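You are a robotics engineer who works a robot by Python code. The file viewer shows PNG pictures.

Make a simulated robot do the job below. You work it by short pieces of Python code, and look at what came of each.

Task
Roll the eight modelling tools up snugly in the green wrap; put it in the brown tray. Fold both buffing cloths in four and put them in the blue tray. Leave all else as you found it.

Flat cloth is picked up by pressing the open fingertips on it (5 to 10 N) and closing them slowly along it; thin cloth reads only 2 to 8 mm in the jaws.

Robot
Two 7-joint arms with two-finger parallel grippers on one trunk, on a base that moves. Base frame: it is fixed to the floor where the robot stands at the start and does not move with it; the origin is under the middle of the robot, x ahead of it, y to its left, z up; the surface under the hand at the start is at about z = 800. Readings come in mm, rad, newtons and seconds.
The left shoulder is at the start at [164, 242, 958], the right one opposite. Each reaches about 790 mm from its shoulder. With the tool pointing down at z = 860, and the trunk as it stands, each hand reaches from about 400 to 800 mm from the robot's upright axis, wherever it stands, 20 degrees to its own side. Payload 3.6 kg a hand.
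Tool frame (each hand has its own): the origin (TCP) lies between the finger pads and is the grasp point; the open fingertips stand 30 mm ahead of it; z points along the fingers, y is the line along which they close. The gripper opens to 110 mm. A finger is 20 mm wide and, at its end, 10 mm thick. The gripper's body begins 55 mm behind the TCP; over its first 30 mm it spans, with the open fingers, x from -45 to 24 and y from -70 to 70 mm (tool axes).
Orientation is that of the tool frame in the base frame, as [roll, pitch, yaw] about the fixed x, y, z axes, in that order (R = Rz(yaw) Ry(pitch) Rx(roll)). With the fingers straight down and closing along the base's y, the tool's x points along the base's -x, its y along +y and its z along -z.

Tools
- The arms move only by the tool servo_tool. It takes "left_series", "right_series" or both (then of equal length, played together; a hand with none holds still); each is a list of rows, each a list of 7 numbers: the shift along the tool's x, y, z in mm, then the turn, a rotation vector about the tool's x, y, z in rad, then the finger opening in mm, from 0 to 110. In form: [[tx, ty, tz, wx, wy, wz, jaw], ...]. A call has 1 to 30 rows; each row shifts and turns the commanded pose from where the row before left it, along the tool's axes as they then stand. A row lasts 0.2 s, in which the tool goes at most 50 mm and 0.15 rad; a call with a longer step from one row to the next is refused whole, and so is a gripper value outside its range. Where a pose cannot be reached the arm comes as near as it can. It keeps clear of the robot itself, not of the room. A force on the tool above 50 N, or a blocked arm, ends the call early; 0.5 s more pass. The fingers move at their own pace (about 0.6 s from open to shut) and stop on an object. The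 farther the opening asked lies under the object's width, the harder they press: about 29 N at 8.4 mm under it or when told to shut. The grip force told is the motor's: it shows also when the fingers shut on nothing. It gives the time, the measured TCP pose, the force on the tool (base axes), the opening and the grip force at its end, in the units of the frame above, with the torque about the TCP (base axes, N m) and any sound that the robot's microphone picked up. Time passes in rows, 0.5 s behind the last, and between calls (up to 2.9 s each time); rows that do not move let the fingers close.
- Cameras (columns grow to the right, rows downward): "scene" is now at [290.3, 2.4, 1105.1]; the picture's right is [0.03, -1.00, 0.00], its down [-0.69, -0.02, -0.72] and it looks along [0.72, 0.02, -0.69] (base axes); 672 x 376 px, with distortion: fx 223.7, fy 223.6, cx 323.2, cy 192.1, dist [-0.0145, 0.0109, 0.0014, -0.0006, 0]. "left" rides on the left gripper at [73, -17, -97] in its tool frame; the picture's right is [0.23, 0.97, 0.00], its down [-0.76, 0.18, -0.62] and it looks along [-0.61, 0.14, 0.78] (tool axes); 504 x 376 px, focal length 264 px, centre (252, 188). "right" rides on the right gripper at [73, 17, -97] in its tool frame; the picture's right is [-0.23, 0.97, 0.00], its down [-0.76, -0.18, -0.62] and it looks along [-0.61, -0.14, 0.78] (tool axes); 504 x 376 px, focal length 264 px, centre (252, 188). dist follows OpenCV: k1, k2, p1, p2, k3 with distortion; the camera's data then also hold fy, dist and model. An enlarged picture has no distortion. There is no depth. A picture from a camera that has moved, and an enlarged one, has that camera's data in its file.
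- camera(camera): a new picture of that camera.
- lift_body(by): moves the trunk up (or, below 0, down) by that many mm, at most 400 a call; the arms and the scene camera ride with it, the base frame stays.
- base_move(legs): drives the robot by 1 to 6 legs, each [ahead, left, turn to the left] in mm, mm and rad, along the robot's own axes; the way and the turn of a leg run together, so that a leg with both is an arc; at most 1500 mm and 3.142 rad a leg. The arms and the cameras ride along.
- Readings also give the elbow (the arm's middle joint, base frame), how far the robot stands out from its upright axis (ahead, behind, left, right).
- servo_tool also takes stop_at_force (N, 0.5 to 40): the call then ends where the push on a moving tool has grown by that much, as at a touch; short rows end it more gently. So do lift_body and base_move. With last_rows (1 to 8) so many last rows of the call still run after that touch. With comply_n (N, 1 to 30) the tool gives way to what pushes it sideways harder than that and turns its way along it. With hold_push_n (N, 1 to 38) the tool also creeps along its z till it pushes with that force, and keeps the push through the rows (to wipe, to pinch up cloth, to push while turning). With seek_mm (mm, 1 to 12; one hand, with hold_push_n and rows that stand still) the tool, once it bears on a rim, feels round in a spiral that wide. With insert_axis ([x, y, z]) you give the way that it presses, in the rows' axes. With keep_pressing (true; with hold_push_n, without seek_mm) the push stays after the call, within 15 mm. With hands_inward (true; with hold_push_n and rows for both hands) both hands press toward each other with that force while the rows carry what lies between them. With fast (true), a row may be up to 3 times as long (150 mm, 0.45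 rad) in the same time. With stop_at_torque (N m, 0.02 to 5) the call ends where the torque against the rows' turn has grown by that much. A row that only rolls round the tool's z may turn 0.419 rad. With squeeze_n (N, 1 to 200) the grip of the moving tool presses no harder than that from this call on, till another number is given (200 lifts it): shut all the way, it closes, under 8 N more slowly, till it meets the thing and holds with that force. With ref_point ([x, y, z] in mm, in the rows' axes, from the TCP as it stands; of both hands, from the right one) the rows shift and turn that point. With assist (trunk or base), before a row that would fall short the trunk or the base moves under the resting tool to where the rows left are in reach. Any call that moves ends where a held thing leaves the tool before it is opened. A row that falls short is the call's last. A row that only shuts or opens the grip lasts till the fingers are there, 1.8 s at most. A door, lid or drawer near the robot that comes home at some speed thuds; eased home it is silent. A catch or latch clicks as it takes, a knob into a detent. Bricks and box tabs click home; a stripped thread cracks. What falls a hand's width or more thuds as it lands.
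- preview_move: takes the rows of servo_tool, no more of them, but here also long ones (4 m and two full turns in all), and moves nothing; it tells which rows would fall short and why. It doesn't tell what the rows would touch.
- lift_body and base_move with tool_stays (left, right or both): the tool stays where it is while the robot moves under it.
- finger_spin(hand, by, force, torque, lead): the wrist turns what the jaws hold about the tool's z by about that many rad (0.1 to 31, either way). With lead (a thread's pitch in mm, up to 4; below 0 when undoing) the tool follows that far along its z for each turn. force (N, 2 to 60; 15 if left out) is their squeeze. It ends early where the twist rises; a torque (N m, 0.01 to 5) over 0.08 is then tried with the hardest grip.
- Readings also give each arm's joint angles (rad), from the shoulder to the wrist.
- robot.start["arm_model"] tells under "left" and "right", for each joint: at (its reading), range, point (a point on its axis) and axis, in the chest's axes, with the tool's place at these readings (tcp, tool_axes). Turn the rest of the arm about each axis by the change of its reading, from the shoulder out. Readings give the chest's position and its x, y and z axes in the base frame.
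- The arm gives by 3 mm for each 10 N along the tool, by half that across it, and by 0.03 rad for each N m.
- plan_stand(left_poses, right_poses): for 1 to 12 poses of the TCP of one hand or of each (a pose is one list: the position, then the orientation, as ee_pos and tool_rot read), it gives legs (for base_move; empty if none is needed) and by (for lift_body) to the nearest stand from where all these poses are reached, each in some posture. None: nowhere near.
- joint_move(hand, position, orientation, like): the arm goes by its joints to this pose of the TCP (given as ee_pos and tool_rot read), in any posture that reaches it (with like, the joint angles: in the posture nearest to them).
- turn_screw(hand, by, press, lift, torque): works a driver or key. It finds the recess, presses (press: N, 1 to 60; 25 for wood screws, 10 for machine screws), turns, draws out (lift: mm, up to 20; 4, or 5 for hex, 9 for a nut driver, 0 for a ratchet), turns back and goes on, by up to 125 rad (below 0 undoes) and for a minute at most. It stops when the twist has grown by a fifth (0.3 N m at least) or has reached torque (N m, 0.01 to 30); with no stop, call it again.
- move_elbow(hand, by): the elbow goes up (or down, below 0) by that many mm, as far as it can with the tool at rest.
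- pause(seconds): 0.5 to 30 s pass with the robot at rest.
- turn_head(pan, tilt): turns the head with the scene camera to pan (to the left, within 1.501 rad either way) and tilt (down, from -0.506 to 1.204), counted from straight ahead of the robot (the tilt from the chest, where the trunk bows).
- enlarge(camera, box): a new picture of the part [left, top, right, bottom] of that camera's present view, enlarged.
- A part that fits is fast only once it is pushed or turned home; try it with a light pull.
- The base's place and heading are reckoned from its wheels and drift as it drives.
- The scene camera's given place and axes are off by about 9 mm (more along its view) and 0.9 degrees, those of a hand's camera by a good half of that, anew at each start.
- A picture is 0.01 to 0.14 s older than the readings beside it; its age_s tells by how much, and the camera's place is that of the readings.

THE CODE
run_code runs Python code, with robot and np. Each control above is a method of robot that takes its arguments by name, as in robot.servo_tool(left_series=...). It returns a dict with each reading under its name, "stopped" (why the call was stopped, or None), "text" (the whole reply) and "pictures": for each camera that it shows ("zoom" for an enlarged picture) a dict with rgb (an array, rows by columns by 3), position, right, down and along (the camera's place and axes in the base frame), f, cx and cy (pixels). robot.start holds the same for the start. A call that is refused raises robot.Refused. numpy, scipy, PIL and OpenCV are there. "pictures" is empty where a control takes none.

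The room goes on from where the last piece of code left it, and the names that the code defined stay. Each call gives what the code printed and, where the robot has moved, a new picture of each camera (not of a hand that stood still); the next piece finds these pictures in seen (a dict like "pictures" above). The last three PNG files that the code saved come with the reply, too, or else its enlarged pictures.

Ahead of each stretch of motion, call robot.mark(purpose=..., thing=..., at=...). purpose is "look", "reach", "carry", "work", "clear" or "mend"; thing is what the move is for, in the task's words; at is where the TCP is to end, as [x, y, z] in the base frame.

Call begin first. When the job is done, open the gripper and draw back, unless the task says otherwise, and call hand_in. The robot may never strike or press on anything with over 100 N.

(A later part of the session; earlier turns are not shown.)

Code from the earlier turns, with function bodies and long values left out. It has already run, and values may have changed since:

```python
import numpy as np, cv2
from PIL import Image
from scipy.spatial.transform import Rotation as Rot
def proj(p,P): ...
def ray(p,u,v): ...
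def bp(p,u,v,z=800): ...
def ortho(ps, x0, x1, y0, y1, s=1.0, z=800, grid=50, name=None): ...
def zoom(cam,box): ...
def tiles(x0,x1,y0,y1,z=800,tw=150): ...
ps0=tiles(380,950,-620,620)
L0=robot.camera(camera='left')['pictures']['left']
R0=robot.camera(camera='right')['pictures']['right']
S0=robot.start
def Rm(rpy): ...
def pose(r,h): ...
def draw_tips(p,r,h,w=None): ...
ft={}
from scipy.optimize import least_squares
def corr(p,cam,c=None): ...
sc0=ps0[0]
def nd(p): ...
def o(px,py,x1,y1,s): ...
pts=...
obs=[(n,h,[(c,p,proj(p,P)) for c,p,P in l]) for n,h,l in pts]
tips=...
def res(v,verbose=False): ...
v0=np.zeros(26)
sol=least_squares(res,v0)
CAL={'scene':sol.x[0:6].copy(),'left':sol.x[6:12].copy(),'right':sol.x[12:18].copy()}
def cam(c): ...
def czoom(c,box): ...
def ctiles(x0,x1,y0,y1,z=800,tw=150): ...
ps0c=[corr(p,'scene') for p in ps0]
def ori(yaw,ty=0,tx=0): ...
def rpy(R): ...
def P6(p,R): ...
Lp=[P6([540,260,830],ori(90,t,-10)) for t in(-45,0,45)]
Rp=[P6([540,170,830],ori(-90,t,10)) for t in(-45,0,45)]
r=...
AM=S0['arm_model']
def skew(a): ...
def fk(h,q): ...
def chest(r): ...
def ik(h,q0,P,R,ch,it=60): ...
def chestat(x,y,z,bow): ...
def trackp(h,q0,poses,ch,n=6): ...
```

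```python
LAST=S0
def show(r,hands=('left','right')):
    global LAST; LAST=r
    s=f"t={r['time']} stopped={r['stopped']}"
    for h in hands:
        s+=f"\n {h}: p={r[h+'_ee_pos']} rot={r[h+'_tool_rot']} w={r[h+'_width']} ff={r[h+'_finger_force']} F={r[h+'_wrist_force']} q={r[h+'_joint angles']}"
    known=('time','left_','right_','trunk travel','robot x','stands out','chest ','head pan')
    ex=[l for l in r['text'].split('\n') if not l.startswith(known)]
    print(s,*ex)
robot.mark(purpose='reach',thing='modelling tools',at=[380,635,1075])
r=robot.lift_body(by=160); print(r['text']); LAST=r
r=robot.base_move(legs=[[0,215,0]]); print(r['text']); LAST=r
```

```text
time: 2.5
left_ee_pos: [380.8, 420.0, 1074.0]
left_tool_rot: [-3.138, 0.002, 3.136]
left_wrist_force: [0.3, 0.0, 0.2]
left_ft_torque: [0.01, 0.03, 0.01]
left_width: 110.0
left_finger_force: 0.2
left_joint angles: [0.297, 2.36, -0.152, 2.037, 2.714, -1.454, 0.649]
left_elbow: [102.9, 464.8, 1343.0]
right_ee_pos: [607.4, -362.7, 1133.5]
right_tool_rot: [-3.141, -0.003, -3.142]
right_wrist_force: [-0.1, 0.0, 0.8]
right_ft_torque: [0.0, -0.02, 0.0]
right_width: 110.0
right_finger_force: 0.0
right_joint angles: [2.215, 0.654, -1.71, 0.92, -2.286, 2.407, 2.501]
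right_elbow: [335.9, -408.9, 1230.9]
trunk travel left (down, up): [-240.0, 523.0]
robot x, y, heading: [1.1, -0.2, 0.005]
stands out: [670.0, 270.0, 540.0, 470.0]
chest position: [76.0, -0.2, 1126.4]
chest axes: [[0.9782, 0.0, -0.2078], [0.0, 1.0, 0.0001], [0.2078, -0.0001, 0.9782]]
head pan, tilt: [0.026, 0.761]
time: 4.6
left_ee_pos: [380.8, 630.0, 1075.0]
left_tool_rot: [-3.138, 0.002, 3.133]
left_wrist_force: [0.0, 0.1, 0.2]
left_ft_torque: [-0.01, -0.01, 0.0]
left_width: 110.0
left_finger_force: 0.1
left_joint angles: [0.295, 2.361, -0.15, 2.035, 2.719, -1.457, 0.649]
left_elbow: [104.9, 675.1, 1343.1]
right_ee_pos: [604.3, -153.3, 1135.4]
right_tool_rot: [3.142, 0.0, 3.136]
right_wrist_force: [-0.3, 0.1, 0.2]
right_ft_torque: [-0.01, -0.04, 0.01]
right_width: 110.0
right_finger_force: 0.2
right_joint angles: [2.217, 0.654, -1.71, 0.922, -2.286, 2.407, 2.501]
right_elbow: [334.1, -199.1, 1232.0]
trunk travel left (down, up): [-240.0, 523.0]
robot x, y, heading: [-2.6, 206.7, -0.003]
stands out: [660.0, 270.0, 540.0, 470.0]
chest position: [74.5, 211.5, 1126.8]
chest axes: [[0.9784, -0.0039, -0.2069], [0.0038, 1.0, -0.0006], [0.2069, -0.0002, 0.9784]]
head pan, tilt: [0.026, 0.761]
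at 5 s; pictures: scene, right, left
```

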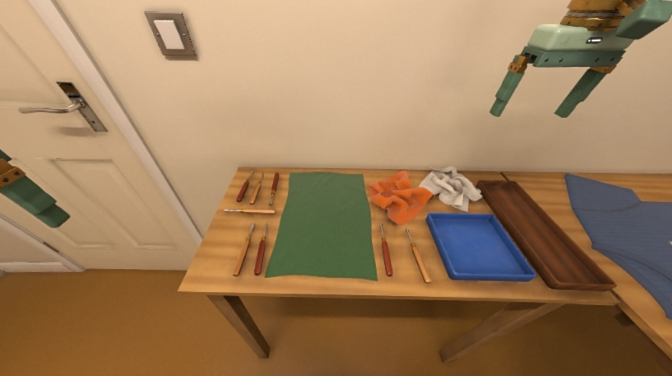

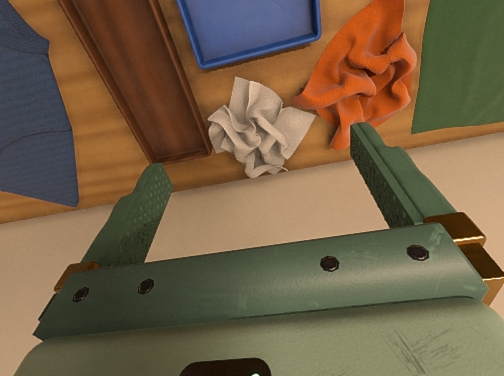

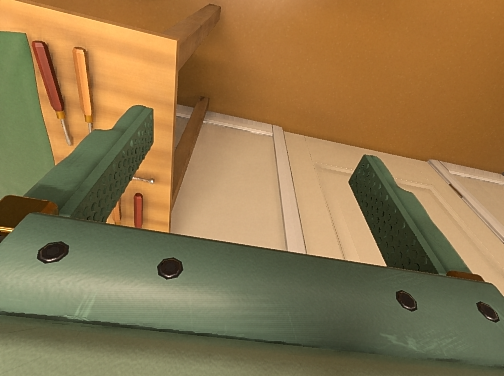

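```python
rng=np.random.default_rng(0)
def margin(h,q):
    rg=np.array(AM[h]['range']); return np.minimum(q-rg[:,0],rg[:,1]-q).min()
def sols(h,P,R,ch,n=30):
    rg=np.array(AM[h]['range']); out=[]
    for i in range(n):
        q,e1,e2=ik(h,rng.uniform(rg[:,0],rg[:,1]),P,R,ch,80)
        if e1<1 and e2<.01 and all(np.abs(q-o_).max()>.8 for o_ in out): out.append(q)
    return out
import time; t0=time.time()
for dx in (80,130):
  ch=chestat(74.5+dx,211.5,1127,12)
  for h,s in(('left',1),('right',-1)):
    first=([480,410,835],ori(180)) if s>0 else ([480,70,835],ori(180))
    ps=[([540,220+s*45,835],ori(90*s))]+([([700,470,835],ori(180))] if s>0 else [([470,0,835],ori(180))])+[([540,220+s*45,835],ori(90*s)),([440,220+s*55,830],ori(90*s,-20,-10*s))]+[([560,220+s*50,830],ori(90*s,t,-10*s)) for t in(55,-35)]
    for q0 in sols(h,*first,ch,14):
        o_=trackp(h,q0,ps,ch,4)
        print(dx,h,np.round(q0,2),'|',[ (round(margin(h,q),2) if e1<1 and e2<.01 else 'X') for q,e1,e2 in o_])
print(time.time()-t0)
```

```text
80 left [ 2.27  0.57 -2.54  2.2  -1.85  0.91 -1.94] | ['X', np.float64(0.02), 'X', np.float64(0.12), 'X', np.float64(0.03)]
80 left [ 1.02  0.82 -1.05  2.2  -2.82  2.24 -2.75] | ['X', np.float64(0.02), 'X', np.float64(0.12), 'X', np.float64(0.03)]
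80 left [-0.9   2.55  0.63  2.2  -1.87  0.96 -1.96] | ['X', 'X', 'X', 'X', 'X', 'X']
80 left [-0.9   2.55  0.63  2.2   1.78 -0.96  1.69] | ['X', 'X', 'X', 'X', 'X', 'X']
80 right [ 2.16  0.46 -2.37  2.15 -1.87  1.02 -1.85] | ['X', np.float64(0.25), 'X', np.float64(0.16), 'X', np.float64(0.05)]
80 right [ 0.9   0.55 -0.92  2.15  2.09 -2.67  2.33] | [np.float64(0.34), np.float64(0.27), np.float64(0.71), np.float64(0.16), 'X', np.float64(0.43)]
80 right [ 1.23  0.69 -1.3   2.15 -2.7   2.12 -2.49] | ['X', np.float64(0.25), 'X', np.float64(0.16), 'X', np.float64(0.05)]
130 left [ 0.82  0.82 -0.91  2.38  1.99 -2.44  2.2 ] | [np.float64(0.43), np.float64(0.84), np.float64(0.54), 'X', 'X', np.float64(0.25)]
130 left [ 2.11  0.75 -2.36  2.38  1.65 -1.19  1.93] | [np.float64(0.54), np.float64(0.71), np.float64(0.54), 'X', 'X', np.float64(0.25)]
130 left [-0.86  2.55  0.58  2.38 -2.03  0.94 -1.73] | ['X', 'X', 'X', 'X', 'X', 'X']
130 right [ 2.    0.58 -2.2   2.33  1.7  -1.27  2.09] | [np.float64(0.58), np.float64(0.09), np.float64(0.58), np.float64(0.04), 'X', np.float64(0.28)]
130 right [ 1.16  0.71 -1.3   2.33 -2.79  2.2  -2.41] | ['X', np.float64(0.09), 'X', np.float64(0.04), 'X', 'X']
130 right [ 2.3   0.3  -2.54  2.33 -1.91  0.78 -1.51] | ['X', np.float64(0.09), 'X', np.float64(0.04), 'X', 'X']
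7.148211717605591
at 5 s; pictures: none, as the robot has not moved
```

```python
def rollpose(s,x,yc,zc,t,lean,dy=50,off=22):
    R=ori(90*s,t,-lean*s); return (np.array([x,yc+s*dy,zc])-R[:,2]*off,R)
qL=np.array([1.4,.6,-1.5,2.0,2.2,-2.2,1]); qR=np.array([1.4,.6,-1.5,2.0,2.2,-2.2,1])
for dx in (100,140):
  ch=chestat(74.5+dx,211.5,1127,12)
  for lean in (10,25):
   for h,s in(('left',1),):
    for q0 in sols(h,*rollpose(s,550,213,820,0,lean),ch,16):
        if q0[1]>1.7: continue
        a=trackp(h,q0,[rollpose(s,550,213,820,t,lean) for t in range(10,71,10)],ch,2)
        b=trackp(h,q0,[rollpose(s,550,213,820,t,lean) for t in range(-10,-61,-10)],ch,2)
        na=sum(e1<1 and e2<.01 for q,e1,e2 in a); nb=sum(e1<1 and e2<.01 for q,e1,e2 in b)
        print(dx,lean,h,np.round(q0,2),-10*nb,10*na,np.round(b[min(nb,5)][0],2),np.round(a[min(na,6)][0],2))
```

```text
100 10 left [ 2.05  0.34 -2.21  1.89  1.95 -0.94  0.1 ] -60 40 [ 1.38  0.45 -2.01  2.27  0.53 -2.02  1.04] [ 1.4   0.16 -1.42  0.91  2.84 -2.44  0.27]
100 10 left [ 1.    0.35 -0.95  1.89  1.85 -2.33  0.47] -60 40 [ 0.84  0.54 -1.48  2.27  0.23 -1.84  0.45] [ 1.4   0.16 -1.42  0.91  2.84 -2.44  0.27]
100 25 left [ 0.6   0.05 -0.38  1.94  1.85 -2.73  0.34] -60 50 [ 0.19  0.44 -0.74  2.3   0.16 -1.12 -0.54] [ 1.24  0.2  -1.16  0.84  2.84 -2.51  0.38]
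100 25 left [ 1.12  0.59 -1.13  1.94 -2.4   1.65  2.25] -20 70 [ 1.16  0.72 -1.42  2.26 -2.84  1.37  2.63] [ 1.42  0.07 -1.81  0.5  -1.6   2.57  1.28]
100 25 left [ 0.61  0.08 -0.4   1.94  2.71  2.68  1.2 ] -60 10 [-0.01  0.17 -0.5   2.3   2.84  1.09  1.57] [ 0.79  0.12 -0.45  1.65  2.84  2.84  1.19]
140 10 left [ 1.3   0.51 -1.36  2.04  1.8  -1.88  0.49] -60 50 [ 1.03  0.51 -1.78  2.35  0.37 -2.11  0.81] [ 1.38  0.19 -1.51  0.97  2.84 -2.48  0.36]
140 10 left [ 1.76  0.5  -1.87  2.04 -2.11  1.34  2.76] -20 70 [ 1.63  0.48 -1.91  2.35 -2.84  1.69  2.98] [ 1.51  0.04 -2.02  0.71 -1.52  2.54  1.3 ]
140 10 left [ 1.09  0.45 -1.12  2.04 -2.82  2.17  2.18] -10 70 [ 1.45  0.54 -1.65  2.26 -2.84  1.74  2.77] [ 1.48  0.05 -1.93  0.71 -1.63  2.58  1.3 ]
140 25 left [ 0.52  0.09 -0.42  2.1   2.59  2.81  1.14] -60 10 [-0.2   0.1  -0.47  2.39  2.83  1.04  1.46] [ 0.7   0.17 -0.48  1.82  2.84  2.84  1.28]
140 25 left [ 1.43  0.7  -1.56  2.1   1.67 -1.28  0.17] -60 50 [ 0.89  0.74 -1.62  2.39  0.01 -1.45  0.42] [ 1.19  0.33 -1.23  1.15  2.84 -2.27  0.33]
140 25 left [ 0.54  0.13 -0.45  2.1   1.89 -2.7   0.44] -60 50 [ 0.12  0.5  -0.82  2.39  0.04 -1.14 -0.43] [ 1.19  0.33 -1.21  1.15  2.84 -2.28  0.34]
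at 5 s; pictures: none, as the robot has not moved
```

```python
robot.mark(purpose='look',thing='green wrap',at=[381,630,1075])
r=robot.turn_head(pan=0,tilt=1.15); show(r)
sc=cam('scene')
ortho([sc],-100,900,-400,800,s=.8,z=0,name='a.png',grid=100)
Image.fromarray(sc['rgb']).resize((1344,752)).save('b.png'); print(sc['position'],sc['along'])
```

```text
t=5.9 stopped=None
 left: p=[381.1, 628.9, 1075.3] rot=[-3.138, 0.002, 3.133] w=110.0 ff=0.1 F=[0.2, 0.1, 0.1] q=[0.297, 2.361, -0.15, 2.035, 2.719, -1.457, 0.649]
 right: p=[604.3, -154.7, 1135.4] rot=[3.142, 0.0, 3.136] w=110.0 ff=0.0 F=[-0.6, -0.1, 0.5] q=[2.217, 0.654, -1.71, 0.922, -2.286, 2.407, 2.501]
[ 170.827  216.517 1250.411] [ 0.416 -0.007 -0.909]
at 6 s; pictures: scene, a.png, b.png
```

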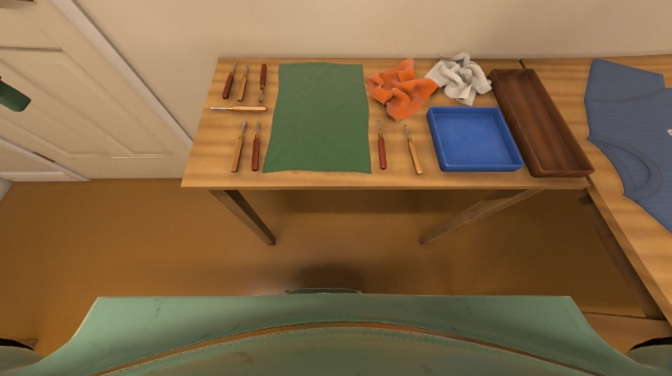

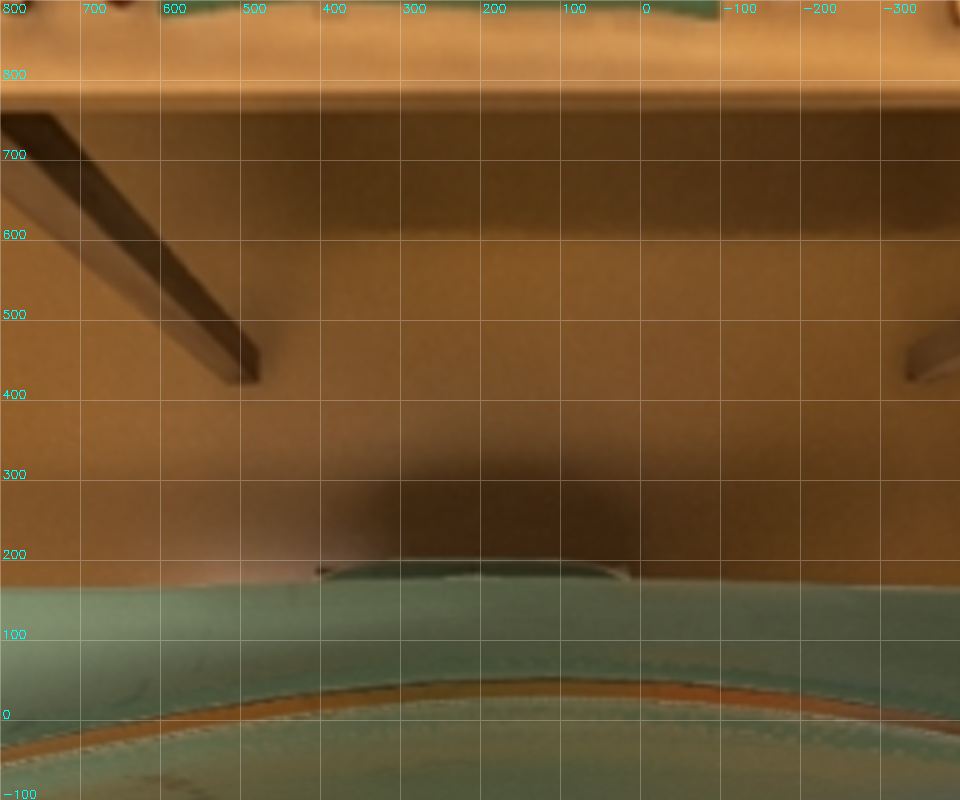

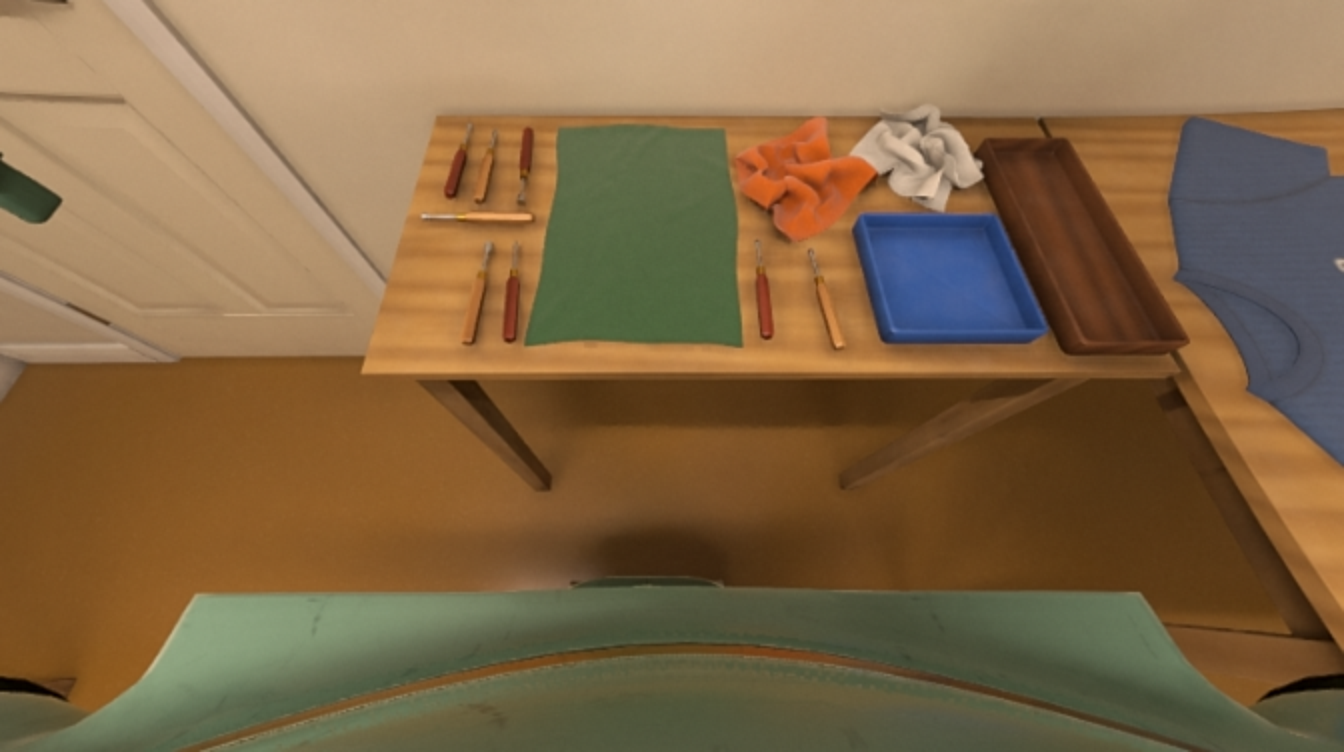

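```python
robot.mark(purpose='reach',thing='modelling tools',at=[510,629,1075])
r=robot.base_move(legs=[[130,0,0]]); show(r); print(r['robot x, y, heading'],r['chest position'],r['chest axes'],r['stands out'])
ps1=ctiles(390,840,-60,560,tw=112)
ortho(ps1,400,840,-60,560,s=2,z=807,name='a.png',grid=20);
```

```text
t=8.2 stopped=None
 left: p=[508.0, 629.7, 1075.4] rot=[-3.138, 0.0, 3.135] w=110.0 ff=0.0 F=[0.3, 0.1, 0.0] q=[0.295, 2.361, -0.15, 2.035, 2.719, -1.457, 0.649]
 right: p=[733.2, -153.5, 1135.1] rot=[-3.141, 0.0, 3.14] w=110.0 ff=0.0 F=[-0.3, -0.3, 0.1] q=[2.217, 0.654, -1.71, 0.922, -2.286, 2.409, 2.501]
[128.0, 207.9, -0.0] [202.4, 210.3, 1126.9] [[0.9783, -0.0018, -0.2071], [0.0018, 1.0, 0.0], [0.2071, -0.0004, 0.9783]] [660.0, 310.0, 540.0, 470.0]
at 8 s; pictures: scene, right, left, a.png
```

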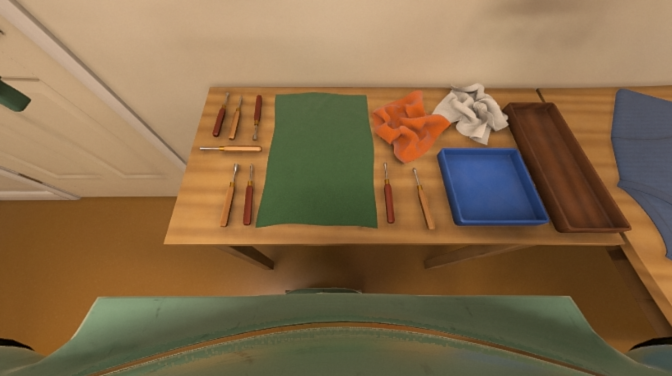

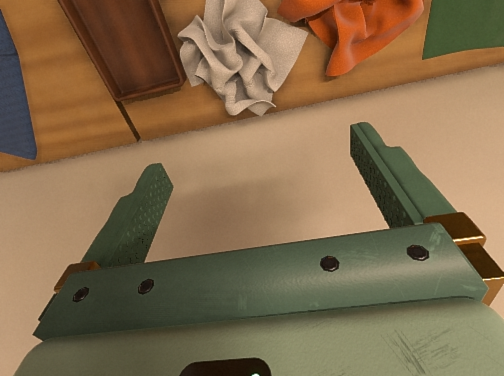

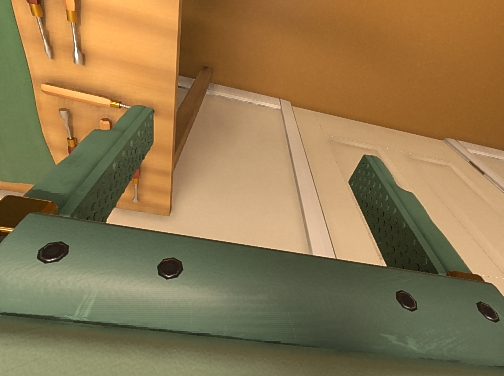

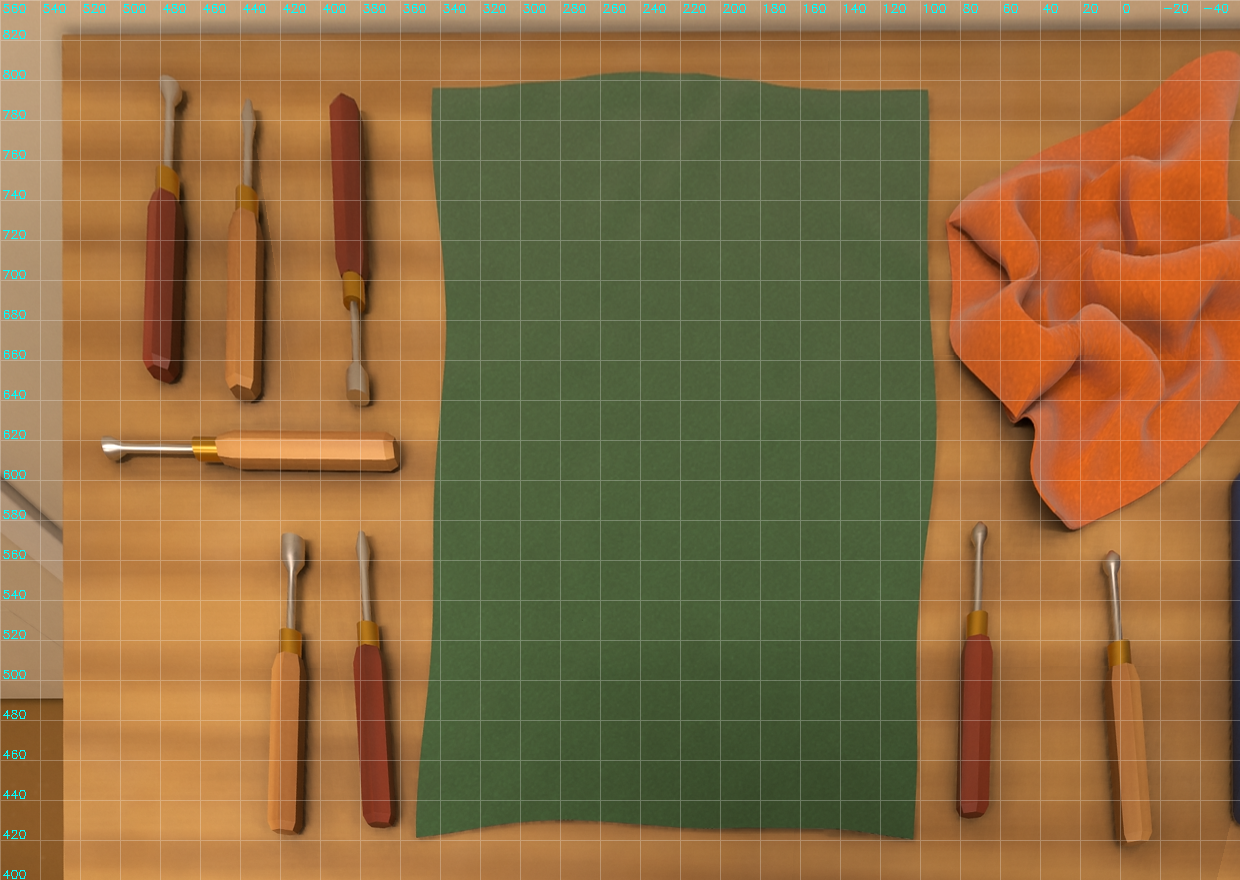

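```python
ch=chest(LAST)
TOOLS={1:((424,417.5),(573.5,413)),2:((427,370.5),(574.5,379)),3:((614,361),(616,509.5)),4:((651,479.5),(802.5,475.5)),5:((641,438.5),(791,436)),6:((792,388),(637.5,380.5)),7:((431.5,74),(579,70)),8:((418.5,-8.5),(565,4.5))}
for h,s in(('right',-1),('left',1)):
    for q0 in sols(h,*rollpose(s,550,225,820,0,15),ch,24):
        if q0[1]>1.7: continue
        a=trackp(h,q0,[rollpose(s,550,225,820,t,15) for t in range(10,71,10)],ch,2)
        b=trackp(h,q0,[rollpose(s,550,225,820,t,15) for t in range(-10,-61,-10)],ch,2)
        na=sum(e1<1 and e2<.01 for q,e1,e2 in a); nb=sum(e1<1 and e2<.01 for q,e1,e2 in b)
        pk=[([470,375,920],ori(180)),([470,375,833],ori(180)),([700,478,833],ori(180))] if s>0 else [([470,72,920],ori(180)),([470,72,833],ori(180)),([465,-5,833],ori(180))]
        c=trackp(h,q0,pk,ch,5)
        print(h,np.round(q0,2),-10*nb,10*na,[(np.round(q,2).tolist(),round(e1)) for q,e1,e2 in c[:2]])
```

```text
right [ 1.15  0.47 -1.19  1.99 -2.63  1.93  2.3 ] -20 70 [([1.12, 0.6, -0.92, 2.43, -2.84, 2.84, 2.98], 38), ([0.81, 0.64, -0.91, 2.39, -2.84, 2.59, 2.98], 63)]
right [ 1.22  0.49 -1.27  1.99  1.76 -1.84  0.39] -60 50 [([1.78, 0.73, -1.62, 2.41, 2.12, -1.86, 2.27], 0), ([1.57, 0.71, -1.75, 2.34, 1.78, -1.75, 2.2], 0)]
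right [ 2.06  0.34 -2.23  1.99 -1.74  0.81  2.9 ] -20 70 [([1.12, 0.6, -0.92, 2.43, -2.84, 2.84, 2.98], 38), ([0.81, 0.64, -0.91, 2.39, -2.84, 2.59, 2.98], 63)]
left [ 1.24  0.6  -1.29  2.04  1.77 -1.78  0.34] -60 50 [([1.77, 0.84, -1.62, 2.45, 2.12, -1.87, 2.21], 0), ([1.54, 0.82, -1.73, 2.38, 1.76, -1.76, 2.13], 0)]
left [ 1.11  0.55 -1.13  2.04 -2.63  1.95  2.24] -20 70 [([1.07, 0.69, -0.86, 2.46, -2.84, 2.84, 2.98], 35), ([0.76, 0.71, -0.84, 2.42, -2.84, 2.56, 2.98], 58)]
at 8 s; pictures: none, as the robot has not moved
```

```python
def toolframe(i,d,flip=False):
    b,t=map(np.array,TOOLS[i]); u=(t-b)/np.linalg.norm(t-b); return b+u*d,u
like=[1.7,.8,-1.65,2.4,2.05,-1.85,2.2]
def jpath(h,q0,q1,ch):
    c,C=ch
    for s in np.linspace(0,1,9):
        p,R,_,pt=fk(h,np.array(q0)*(1-s)+np.array(q1)*s); print('  ',np.round(c+C@p),np.round((C@R)[:,2],2),'wrist',np.round(c+C@pt[5]),'elb',np.round(c+C@pt[3]))
for h,i in(('left',2),('right',7)):
    g,u=toolframe(i,50); R=ori(np.degrees(np.arctan2(-u[1],-u[0])))
    q,e1,e2=ik(h,like,[*g,900],R,ch); print(h,np.round(q,2),e1)
    jpath(h,LAST[h+'_joint angles'],q,ch)
```

```text
left [ 1.73  0.83 -1.66  2.41  2.04 -1.83  2.23] 0.02976470413996169
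   [ 507.  630. 1075.] [ 0. -0. -1.] wrist [ 507.  630. 1265.] elb [ 232.  675. 1343.]
   [ 481.  647. 1036.] [-0.01 -0.12 -0.99] wrist [ 482.  669. 1225.] elb [ 204.  715. 1292.]
   [468. 636. 991.] [-0.03 -0.22 -0.97] wrist [ 473.  678. 1176.] elb [ 198.  744. 1233.]
   [467. 601. 950.] [-0.07 -0.31 -0.95] wrist [ 479.  659. 1131.] elb [ 212.  761. 1175.]
   [472. 551. 922.] [-0.11 -0.35 -0.93] wrist [ 494.  616. 1099.] elb [ 246.  764. 1125.]
   [477. 496. 905.] [-0.15 -0.33 -0.93] wrist [ 506.  558. 1082.] elb [ 295.  755. 1091.]
   [479. 443. 899.] [-0.16 -0.26 -0.95] wrist [ 510.  492. 1080.] elb [ 351.  734. 1077.]
   [478. 401. 898.] [-0.11 -0.14 -0.98] wrist [ 500.  428. 1085.] elb [ 406.  702. 1084.]
   [477. 373. 900.] [-0. -0. -1.] wrist [ 477.  373. 1090.] elb [ 454.  661. 1110.]
right [ 1.74  0.72 -1.66  2.36  2.04 -1.83  2.25] 0.026099871651121334
   [ 732. -153. 1136.] [-0.  0. -1.] wrist [ 732. -153. 1326.] elb [ 462. -199. 1232.]
   [ 756.  -52. 1107.] [ 0.13  0.29 -0.95] wrist [ 732. -107. 1287.] elb [ 467. -201. 1217.]
   [ 751.   64. 1111.] [ 0.16  0.67 -0.72] wrist [ 720.  -64. 1248.] elb [ 471. -203. 1202.]
   [ 736.  150. 1146.] [ 0.2   0.92 -0.34] wrist [ 699.  -25. 1211.] elb [ 474. -205. 1186.]
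   [ 738.  185. 1167.] [ 0.37  0.93 -0.05] wrist [ 668.    9. 1176.] elb [ 475. -208. 1171.]
   [ 744.  186. 1128.] [ 0.61  0.79 -0.1 ] wrist [ 629.   36. 1146.] elb [ 476. -210. 1156.]
   [ 707.  171. 1033.] [ 0.65  0.6  -0.46] wrist [ 583.   56. 1121.] elb [ 476. -212. 1140.]
   [606. 135. 940.] [ 0.38  0.35 -0.85] wrist [ 534.   69. 1102.] elb [ 475. -214. 1125.]
   [482.  73. 900.] [-0.  0. -1.] wrist [ 482.   73. 1090.] elb [ 474. -216. 1110.]
at 8 s; pictures: none, as the robot has not moved
```

```python
def rows_from(P0,R0,seq):
    rows=[];P=np.array(P0,float);R=R0
    for Pn,Rn,j in seq:
        rows.append([float(a) for a in list(R.T@(np.array(Pn)-P))+list(Rot.from_matrix(R.T@Rn).as_rotvec())+[min(110,max(0,j))]]); P=np.array(Pn,float);R=Rn
    return rows
JAW={'left':110,'right':110}
def interp(P0,R0,j0,wps,v=40,w=.13):
    # wps: (P,R,jaw[,n rows]); straight legs, P or R None = keep
    seq=[];P=np.array(P0,float);R=R0;j=j0
    for wp in wps:
        Pn=P if wp[0] is None else np.array(wp[0],float); Rn=R if wp[1] is None else wp[1]; jn=j if wp[2] is None else wp[2]
        rv=Rot.from_matrix(R.T@Rn).as_rotvec()
        n=max(1,int(np.ceil(np.linalg.norm(Pn-P)/v-1e-6)),int(np.ceil(np.linalg.norm(rv)/w-1e-6)))
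        if len(wp)>3: n=max(wp[3],int(np.ceil(np.linalg.norm(Pn-P)/49)),int(np.ceil(np.linalg.norm(rv)/.148)))
        for k in range(1,n+1):
            s=k/n; seq.append((P+s*(Pn-P),R@Rot.from_rotvec(rv*s).as_matrix(),j+s*(jn-j)))
        P,R,j=Pn,Rn,jn
    return seq
def play(seqs,preview=False,quiet=False,**kw):
    global LAST
    n=max(len(s) for s in seqs.values())
    seqs={h:list(s)+[s[-1]]*(n-len(s)) for h,s in seqs.items()}
    rows={h:rows_from(*pose(LAST,h),s) for h,s in seqs.items()}
    if preview:
        r=robot.preview_move(**{h+'_series':x[:30] for h,x in rows.items()}); print(r['text']); return r
    for a in range(0,n,30):
        r=robot.servo_tool(**{h+'_series':x[a:a+30] for h,x in rows.items()},**kw); LAST=r
        for h in rows: JAW[h]=rows[h][a:a+30][-1][6]
        if r['stopped']: break
    if not quiet or r['stopped']: show(r,list(seqs))
    return r
def go(left=None,right=None,v=40,w=.13,**kw):
    seqs={h:interp(*pose(LAST,h),JAW[h],wp,v,w) for h,wp in(('left',left),('right',right)) if wp}
    return play(seqs,**kw)
def toolR(u): return ori(np.degrees(np.arctan2(-u[1],-u[0])))
g,u=toolframe(2,45)
robot.mark(purpose='reach',thing='modelling tool',at=[*g,885])
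r=robot.joint_move(hand='left',position=[*map(float,g),885],orientation=list(map(float,rpy(toolR(u)))),like=like); show(r,['left'])
g7,u7=toolframe(7,45)
robot.mark(purpose='reach',thing='modelling tool',at=[*g7,885])
r=go(right=[([590,-110,1070],None,60)],v=45)
q,e1,e2=ik('right',like,[*g7,900],toolR(u7),ch); jpath('right',LAST['right_joint angles'],q,ch)
```

```text
t=11.2 stopped=None
 left: p=[472.4, 373.1, 884.8] rot=[3.141, 0.0, -3.08] w=110.0 ff=0.0 F=[0.1, 0.2, -0.1] q=[1.696, 0.826, -1.682, 2.423, 1.97, -1.812, 2.238]
t=12.6 stopped=None
 right: p=[590.9, -110.2, 1070.0] rot=[-3.141, -0.002, 3.138] w=60.0 ff=0.1 F=[-0.7, 0.0, 0.7] q=[1.927, 1.073, -1.306, 1.876, -2.349, 2.489, 3.016] right joints allow a turn about the tool's z of: [0.175, -6.283]
   [ 590. -110. 1071.] [-0.  0. -1.] wrist [ 590. -111. 1261.] elb [ 391. -292. 1156.]
   [ 582.  -17. 1057.] [-0.03  0.33 -0.94] wrist [ 589.  -79. 1237.] elb [ 403. -284. 1152.]
   [ 553.   85. 1081.] [-0.16  0.7  -0.69] wrist [ 583.  -49. 1213.] elb [ 415. -276. 1148.]
   [ 539.  158. 1137.] [-0.18  0.95 -0.28] wrist [ 573.  -21. 1189.] elb [ 427. -267. 1143.]
   [ 569.  193. 1174.] [0.05 1.   0.04] wrist [ 559.    3. 1166.] elb [ 437. -258. 1137.]
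   [ 617.  200. 1143.] [ 0.4   0.92 -0.01] wrist [ 542.   25. 1145.] elb [ 447. -248. 1131.]
   [ 625.  184. 1047.] [ 0.54  0.74 -0.41] wrist [ 522.   44. 1125.] elb [ 457. -238. 1125.]
   [566. 141. 947.] [ 0.35  0.42 -0.84] wrist [ 500.   60. 1106.] elb [ 466. -227. 1118.]
   [477.  73. 900.] [-0.  0. -1.] wrist [ 477.   73. 1090.] elb [ 474. -216. 1110.]
at 13 s; pictures: scene, right, left
```

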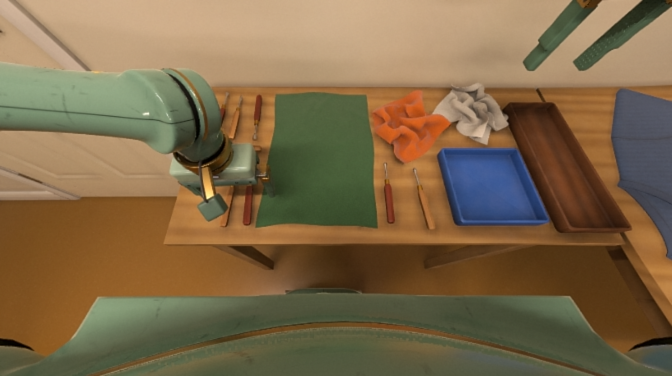

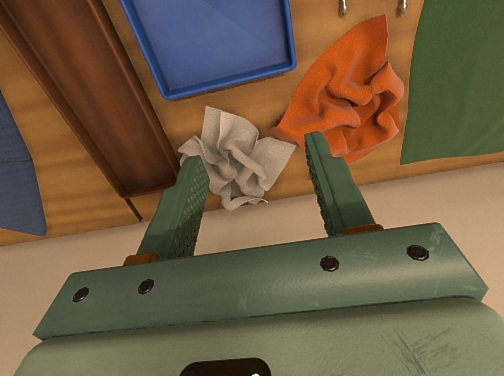

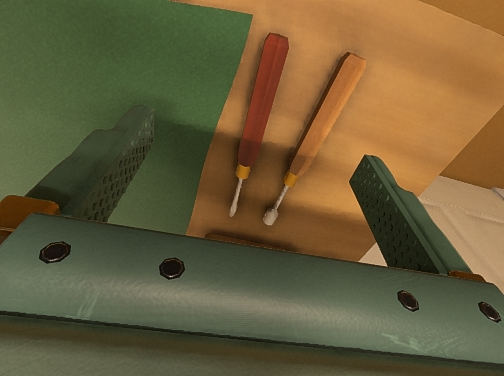

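```python
r=robot.joint_move(hand='right',position=[*map(float,g7),885],orientation=list(map(float,rpy(toolR(u7)))),like=like); show(r,['right'])
def hview(h,x0,x1,y0,y1,z,s=3,name='a.png',grid=20):
    p=cam(h); uv=proj(p,[[x,y,z] for x in(x0,x1) for y in(y0,y1)])
    l,t=np.clip(uv.min(0),0,[480,350]); r_,b=np.clip(uv.max(0),[l+20,t+20],[504,376])
    ps=[p]
    W=r_-l;H=b-t
    nu=int(np.ceil(W/170)); nv=int(np.ceil(H/127))
    for i in range(nu):
        for j in range(nv):
            a=min(l+i*166,504-172); c=min(t+j*123,376-129); ps.append(czoom(h,[a,c,a+172,c+128]))
    return ortho(ps,x0,x1,y0,y1,s=s,z=z,name=name,grid=grid)
hview('left',400,600,320,460,807,4,'a.png'); hview('right',400,600,-40,120,807,4,'b.png');
```

```text
t=18.1 stopped=None
 right: p=[476.8, 72.7, 884.6] rot=[3.14, -0.004, 3.112] w=60.0 ff=0.1 F=[-0.9, 0.3, 0.6] q=[1.71, 0.721, -1.691, 2.37, 1.979, -1.798, 2.248]
at 18 s; pictures: scene, right, a.png, b.png
```

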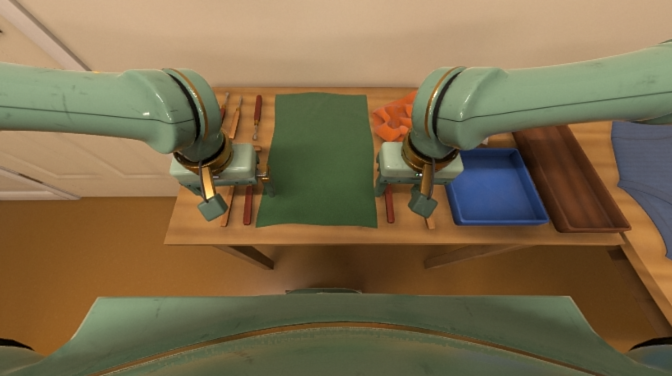

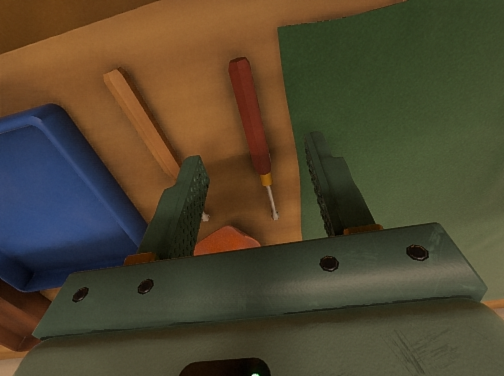

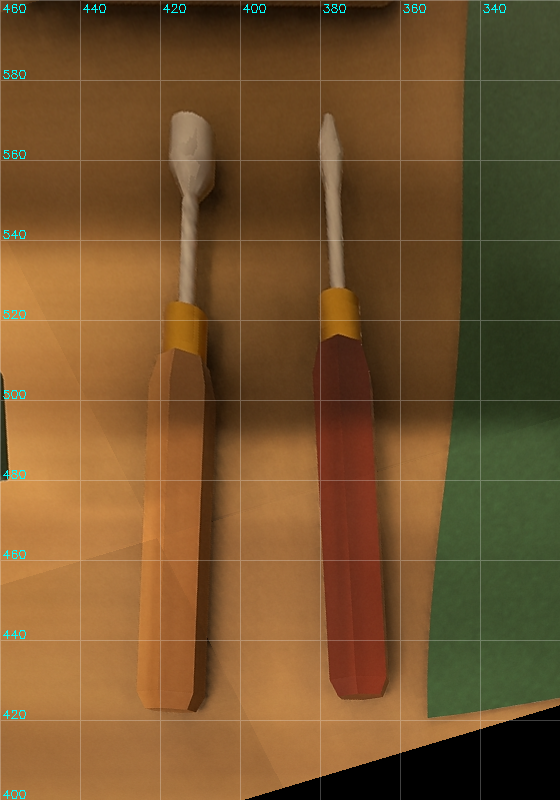

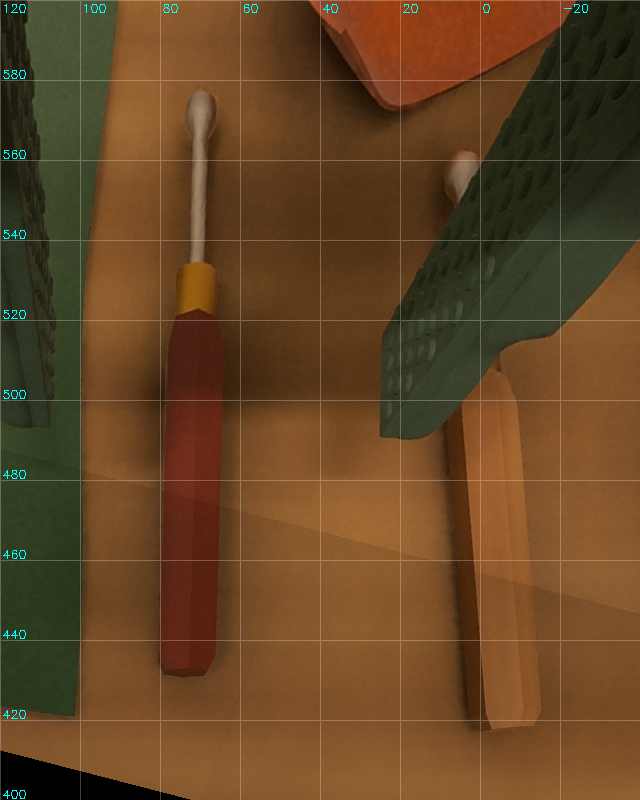

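```python
TOOLS[2]=((425.5,370.3),(572,378)); TOOLS[1]=((422.5,417),(572,412)); TOOLS[7]=((431,73.3),(578,69.7)); TOOLS[8]=((418,-7),(563,5))
g,u=toolframe(2,20); g7,u7=toolframe(7,20)
robot.mark(purpose='reach',thing='modelling tools',at=[*g,833])
r=go(left=[([*g,858],toolR(u),32,3),([*g,838],None,32,2),([*g,833],None,32,1)],right=[([*g7,858],toolR(u7),32,3),([*g7,838],None,32,2),([*g7,833],None,32,1)])
r=go(left=[(None,None,0,1)],right=[(None,None,0,1)])
```

```text
t=19.9 stopped=None
 left: p=[445.1, 371.6, 833.3] rot=[-3.136, -0.002, -3.095] w=32.4 ff=0.1 F=[0.1, 0.1, 1.5] q=[1.539, 0.817, -1.759, 2.457, 1.735, -1.77, 2.272]
 right: p=[450.8, 72.1, 832.1] rot=[3.138, 0.003, 3.121] w=32.0 ff=0.0 F=[-0.7, 0.0, 0.9] q=[1.566, 0.714, -1.775, 2.407, 1.745, -1.763, 2.295] left joints allow a turn about the tool's z of: [5.411, -0.698] right joints allow a turn about the tool's z of: [0.698, -5.411]
t=20.5 stopped=None
 left: p=[445.4, 371.2, 833.4] rot=[3.138, -0.002, -3.096] w=15.4 ff=28.8 F=[0.3, -0.3, 0.9] q=[1.545, 0.808, -1.763, 2.454, 1.742, -1.778, 2.279]
 right: p=[450.7, 73.2, 832.9] rot=[-3.14, 0.005, 3.121] w=15.4 ff=29.1 F=[-0.9, 0.0, 1.4] q=[1.569, 0.705, -1.778, 2.407, 1.751, -1.766, 2.304] left joints allow a turn about the tool's z of: [5.411, -0.698] right joints allow a turn about the tool's z of: [0.698, -5.411]
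at 20 s; pictures: scene, right, left
```

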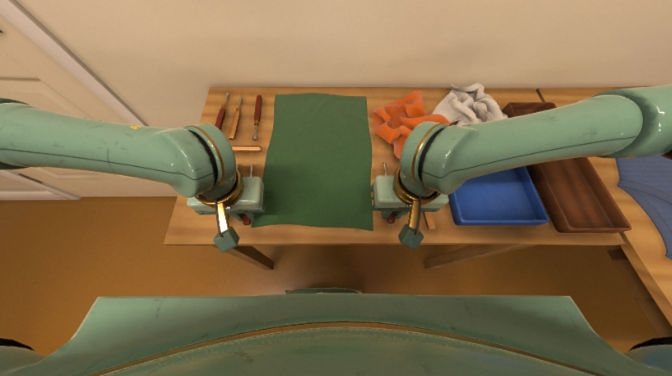

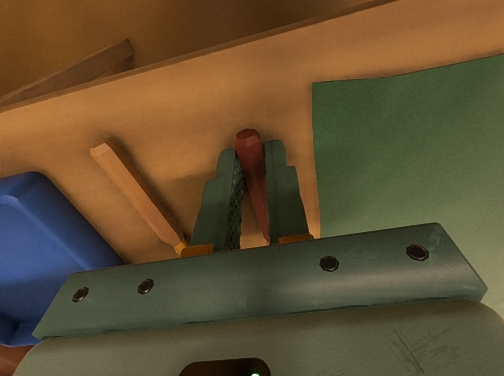

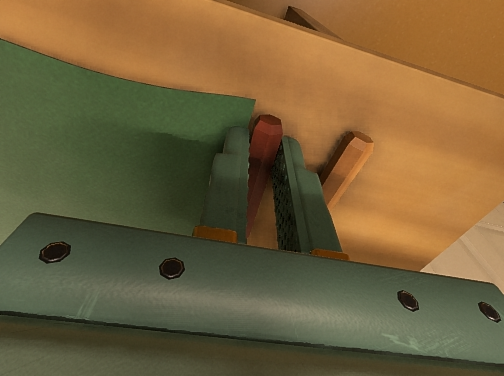

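```python
YC=225
robot.mark(purpose='carry',thing='modelling tools',at=[508,YC+70,837])
pl,_=pose(LAST,'left'); pr,_=pose(LAST,'right')
r=go(left=[(pl+[4,0,25],None,0,2),([505,YC+72,862],ori(90),0,11),([508,YC+70,844],None,0,2),([508,YC+70,837],None,0,2)],
     right=[(pr+[4,0,28],None,0,2),([515,YC-150,878],ori(-90),0,13)])
```

```text
t=24.3 stopped=None
 left: p=[507.9, 295.4, 836.6] rot=[3.138, 0.002, 1.574] w=15.4 ff=28.5 F=[0.0, 0.0, -0.2] q=[1.44, 0.532, -1.555, 2.143, 1.869, -1.946, 0.672]
 right: p=[515.3, 74.6, 877.6] rot=[3.138, -0.002, -1.574] w=15.4 ff=29.3 F=[-0.4, 0.4, 0.1] q=[1.534, 0.702, -1.506, 2.227, 2.016, -1.97, 0.592] left joints allow a turn about the tool's z of: [4.014, -2.443] right joints allow a turn about the tool's z of: [2.618, -4.014]
at 24 s; pictures: scene, right, left
```

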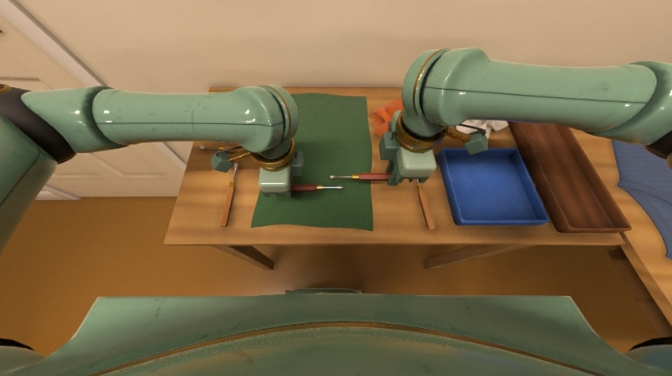

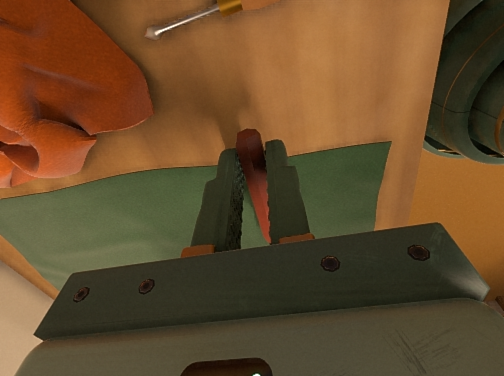

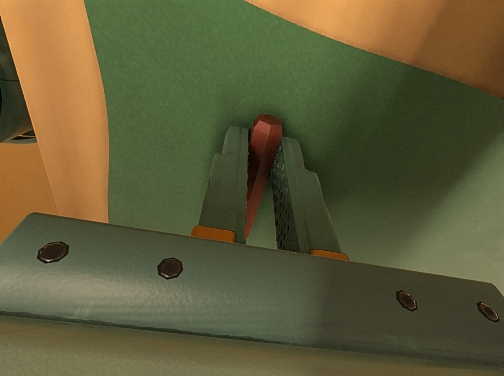

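```python
g1,u1=toolframe(1,20)
robot.mark(purpose='reach',thing='modelling tool',at=[*g1,845])
pl,_=pose(LAST,'left')
r=go(left=[(None,None,23,2),(pl+[0,0,25],None,23,2),([*g1,860],toolR(u1),32,11),([*g1,845],None,32,1)],
     right=[(None,None,0,4),([523,YC-70,862],None,0,8),([523,YC-70,850],None,0,3)])
def sview(x0,x1,y0,y1,z,s=3,name='a.png',grid=20,tw=112):
    ps=ctiles(x0,x1,y0,y1,z,tw); return ortho(ps,x0,x1,y0,y1,s=s,z=z,name=name,grid=grid)
sview(410,620,80,370,810,3.5);
```

```text
t=27.8 stopped=None
 left: p=[448.3, 407.7, 859.8] rot=[-3.141, -0.002, 2.995] w=31.6 ff=0.1 F=[0.2, -0.1, -0.1] q=[1.592, 0.974, -1.702, 2.512, 1.84, -1.799, 1.974]
 right: p=[522.8, 155.5, 850.9] rot=[3.138, -0.002, -1.576] w=15.4 ff=28.8 F=[-0.8, -0.1, 0.7] q=[1.492, 0.422, -1.546, 2.037, 1.939, -1.962, 0.681] left hand out of reach, approached as far as the arm can: row 15 (row 15: joint 4 at its end (1 is at the shoulder); short by 11.0 mm and 0.105 rad) left joints allow a turn about the tool's z of: [5.411, -1.047] right joints allow a turn about the tool's z of: [2.443, -4.014]
at 28 s; pictures: scene, right, left, a.png
```

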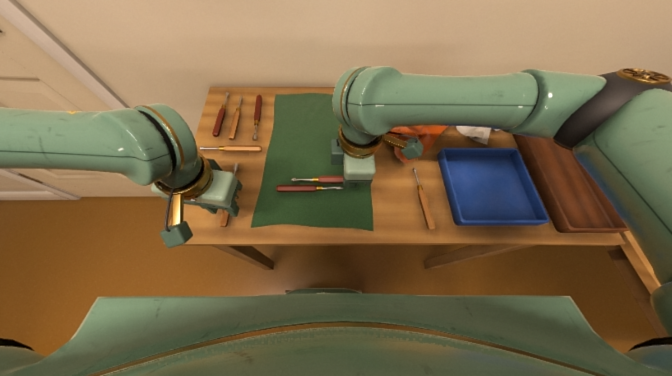

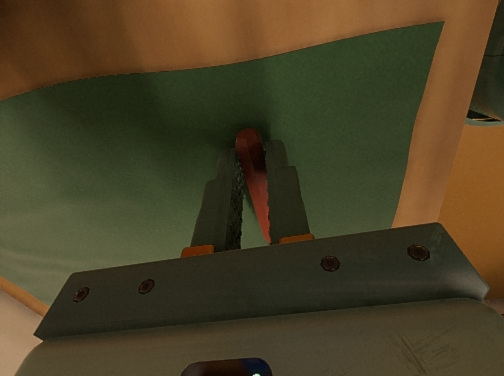

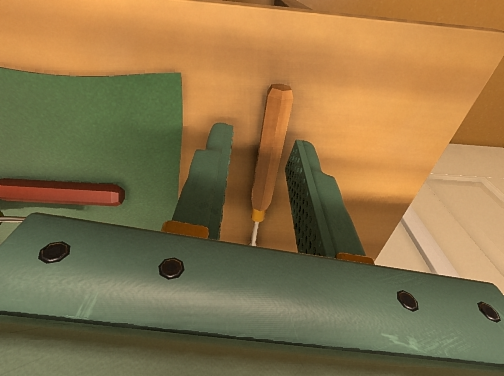

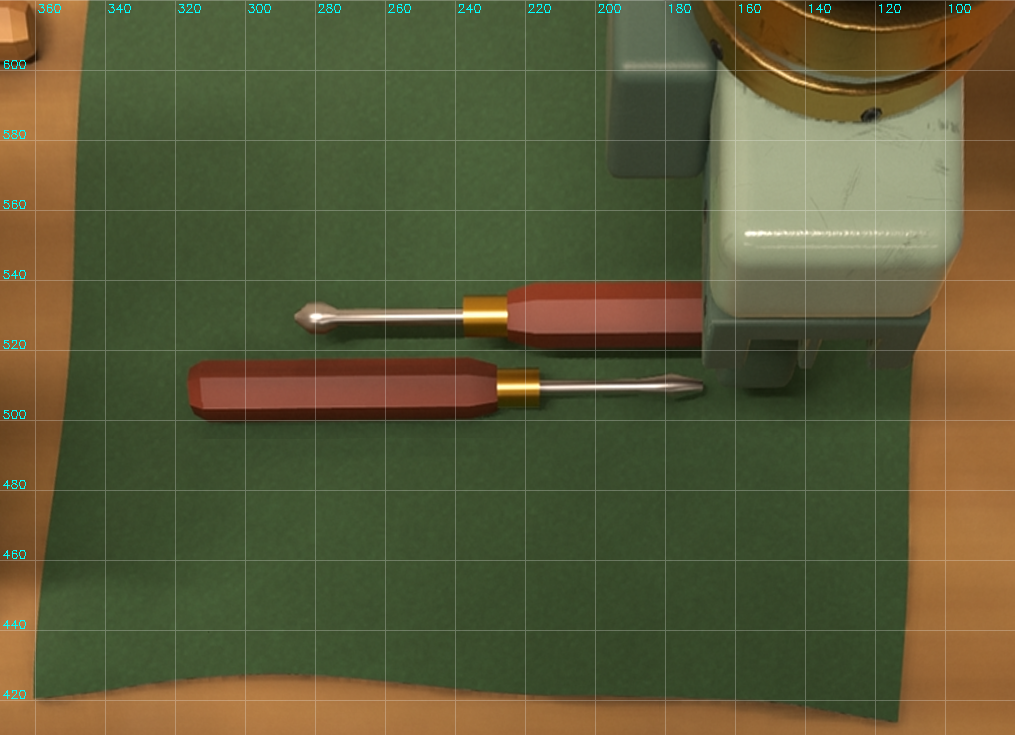

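```python
YC=231
g1,u1=toolframe(1,54); g8,u8=toolframe(8,54)
robot.mark(purpose='carry',thing='modelling tool',at=[523,167,844])
r=go(left=[([*g1,850],toolR(u1),32,2),([*g1,834],None,32,2),(None,None,0,1),(None,None,0,2)],
     right=[([523,167,845],ori(-90),0,2),([523,167,844],None,0,1),(None,None,23,1),(None,None,23,1),([523,167,868],None,23,2)])
robot.mark(purpose='carry',thing='modelling tool',at=[538,YC+30,845])
pl,_=pose(LAST,'left')
r=go(left=[(pl+[2,0,32],None,0,2),([538,YC+32,868],ori(90),0,11),([538,YC+30,850],None,0,2),([538,YC+30,845],None,0,1)],
     right=[([*g8,872],toolR(u8),32,13),([*g8,850],None,32,2)])
sview(410,620,80,370,810,3.5);
```

```text
t=30.1 stopped=None
 left: p=[477.1, 415.0, 834.2] rot=[3.142, -0.002, 3.109] w=15.4 ff=29.1 F=[0.0, 0.0, -0.1] q=[1.531, 0.974, -1.702, 2.388, 1.763, -1.74, 1.948]
 right: p=[522.4, 167.3, 868.1] rot=[-3.136, 0.002, -1.567] w=23.4 ff=0.0 F=[-0.6, -0.1, 0.8] q=[1.543, 0.386, -1.546, 2.035, 1.984, -1.965, 0.709] left joints allow a turn about the tool's z of: [5.061, -1.047] right joints allow a turn about the tool's z of: [2.443, -4.014]
t=33.7 stopped=None
 left: p=[537.2, 260.4, 845.1] rot=[3.135, 0.0, 1.571] w=15.4 ff=29.3 F=[0.0, 0.1, -0.2] q=[1.459, 0.408, -1.522, 1.981, 1.911, -1.972, 0.637]
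 right: p=[472.3, -3.0, 849.7] rot=[-3.138, -0.007, -3.058] w=32.4 ff=0.2 F=[-0.4, -0.2, 0.7] q=[1.59, 1.009, -1.716, 2.417, 1.82, -1.749, 1.888] left joints allow a turn about the tool's z of: [4.014, -2.443] right joints allow a turn about the tool's z of: [1.047, -5.236]
at 34 s; pictures: scene, right, left, a.png
```

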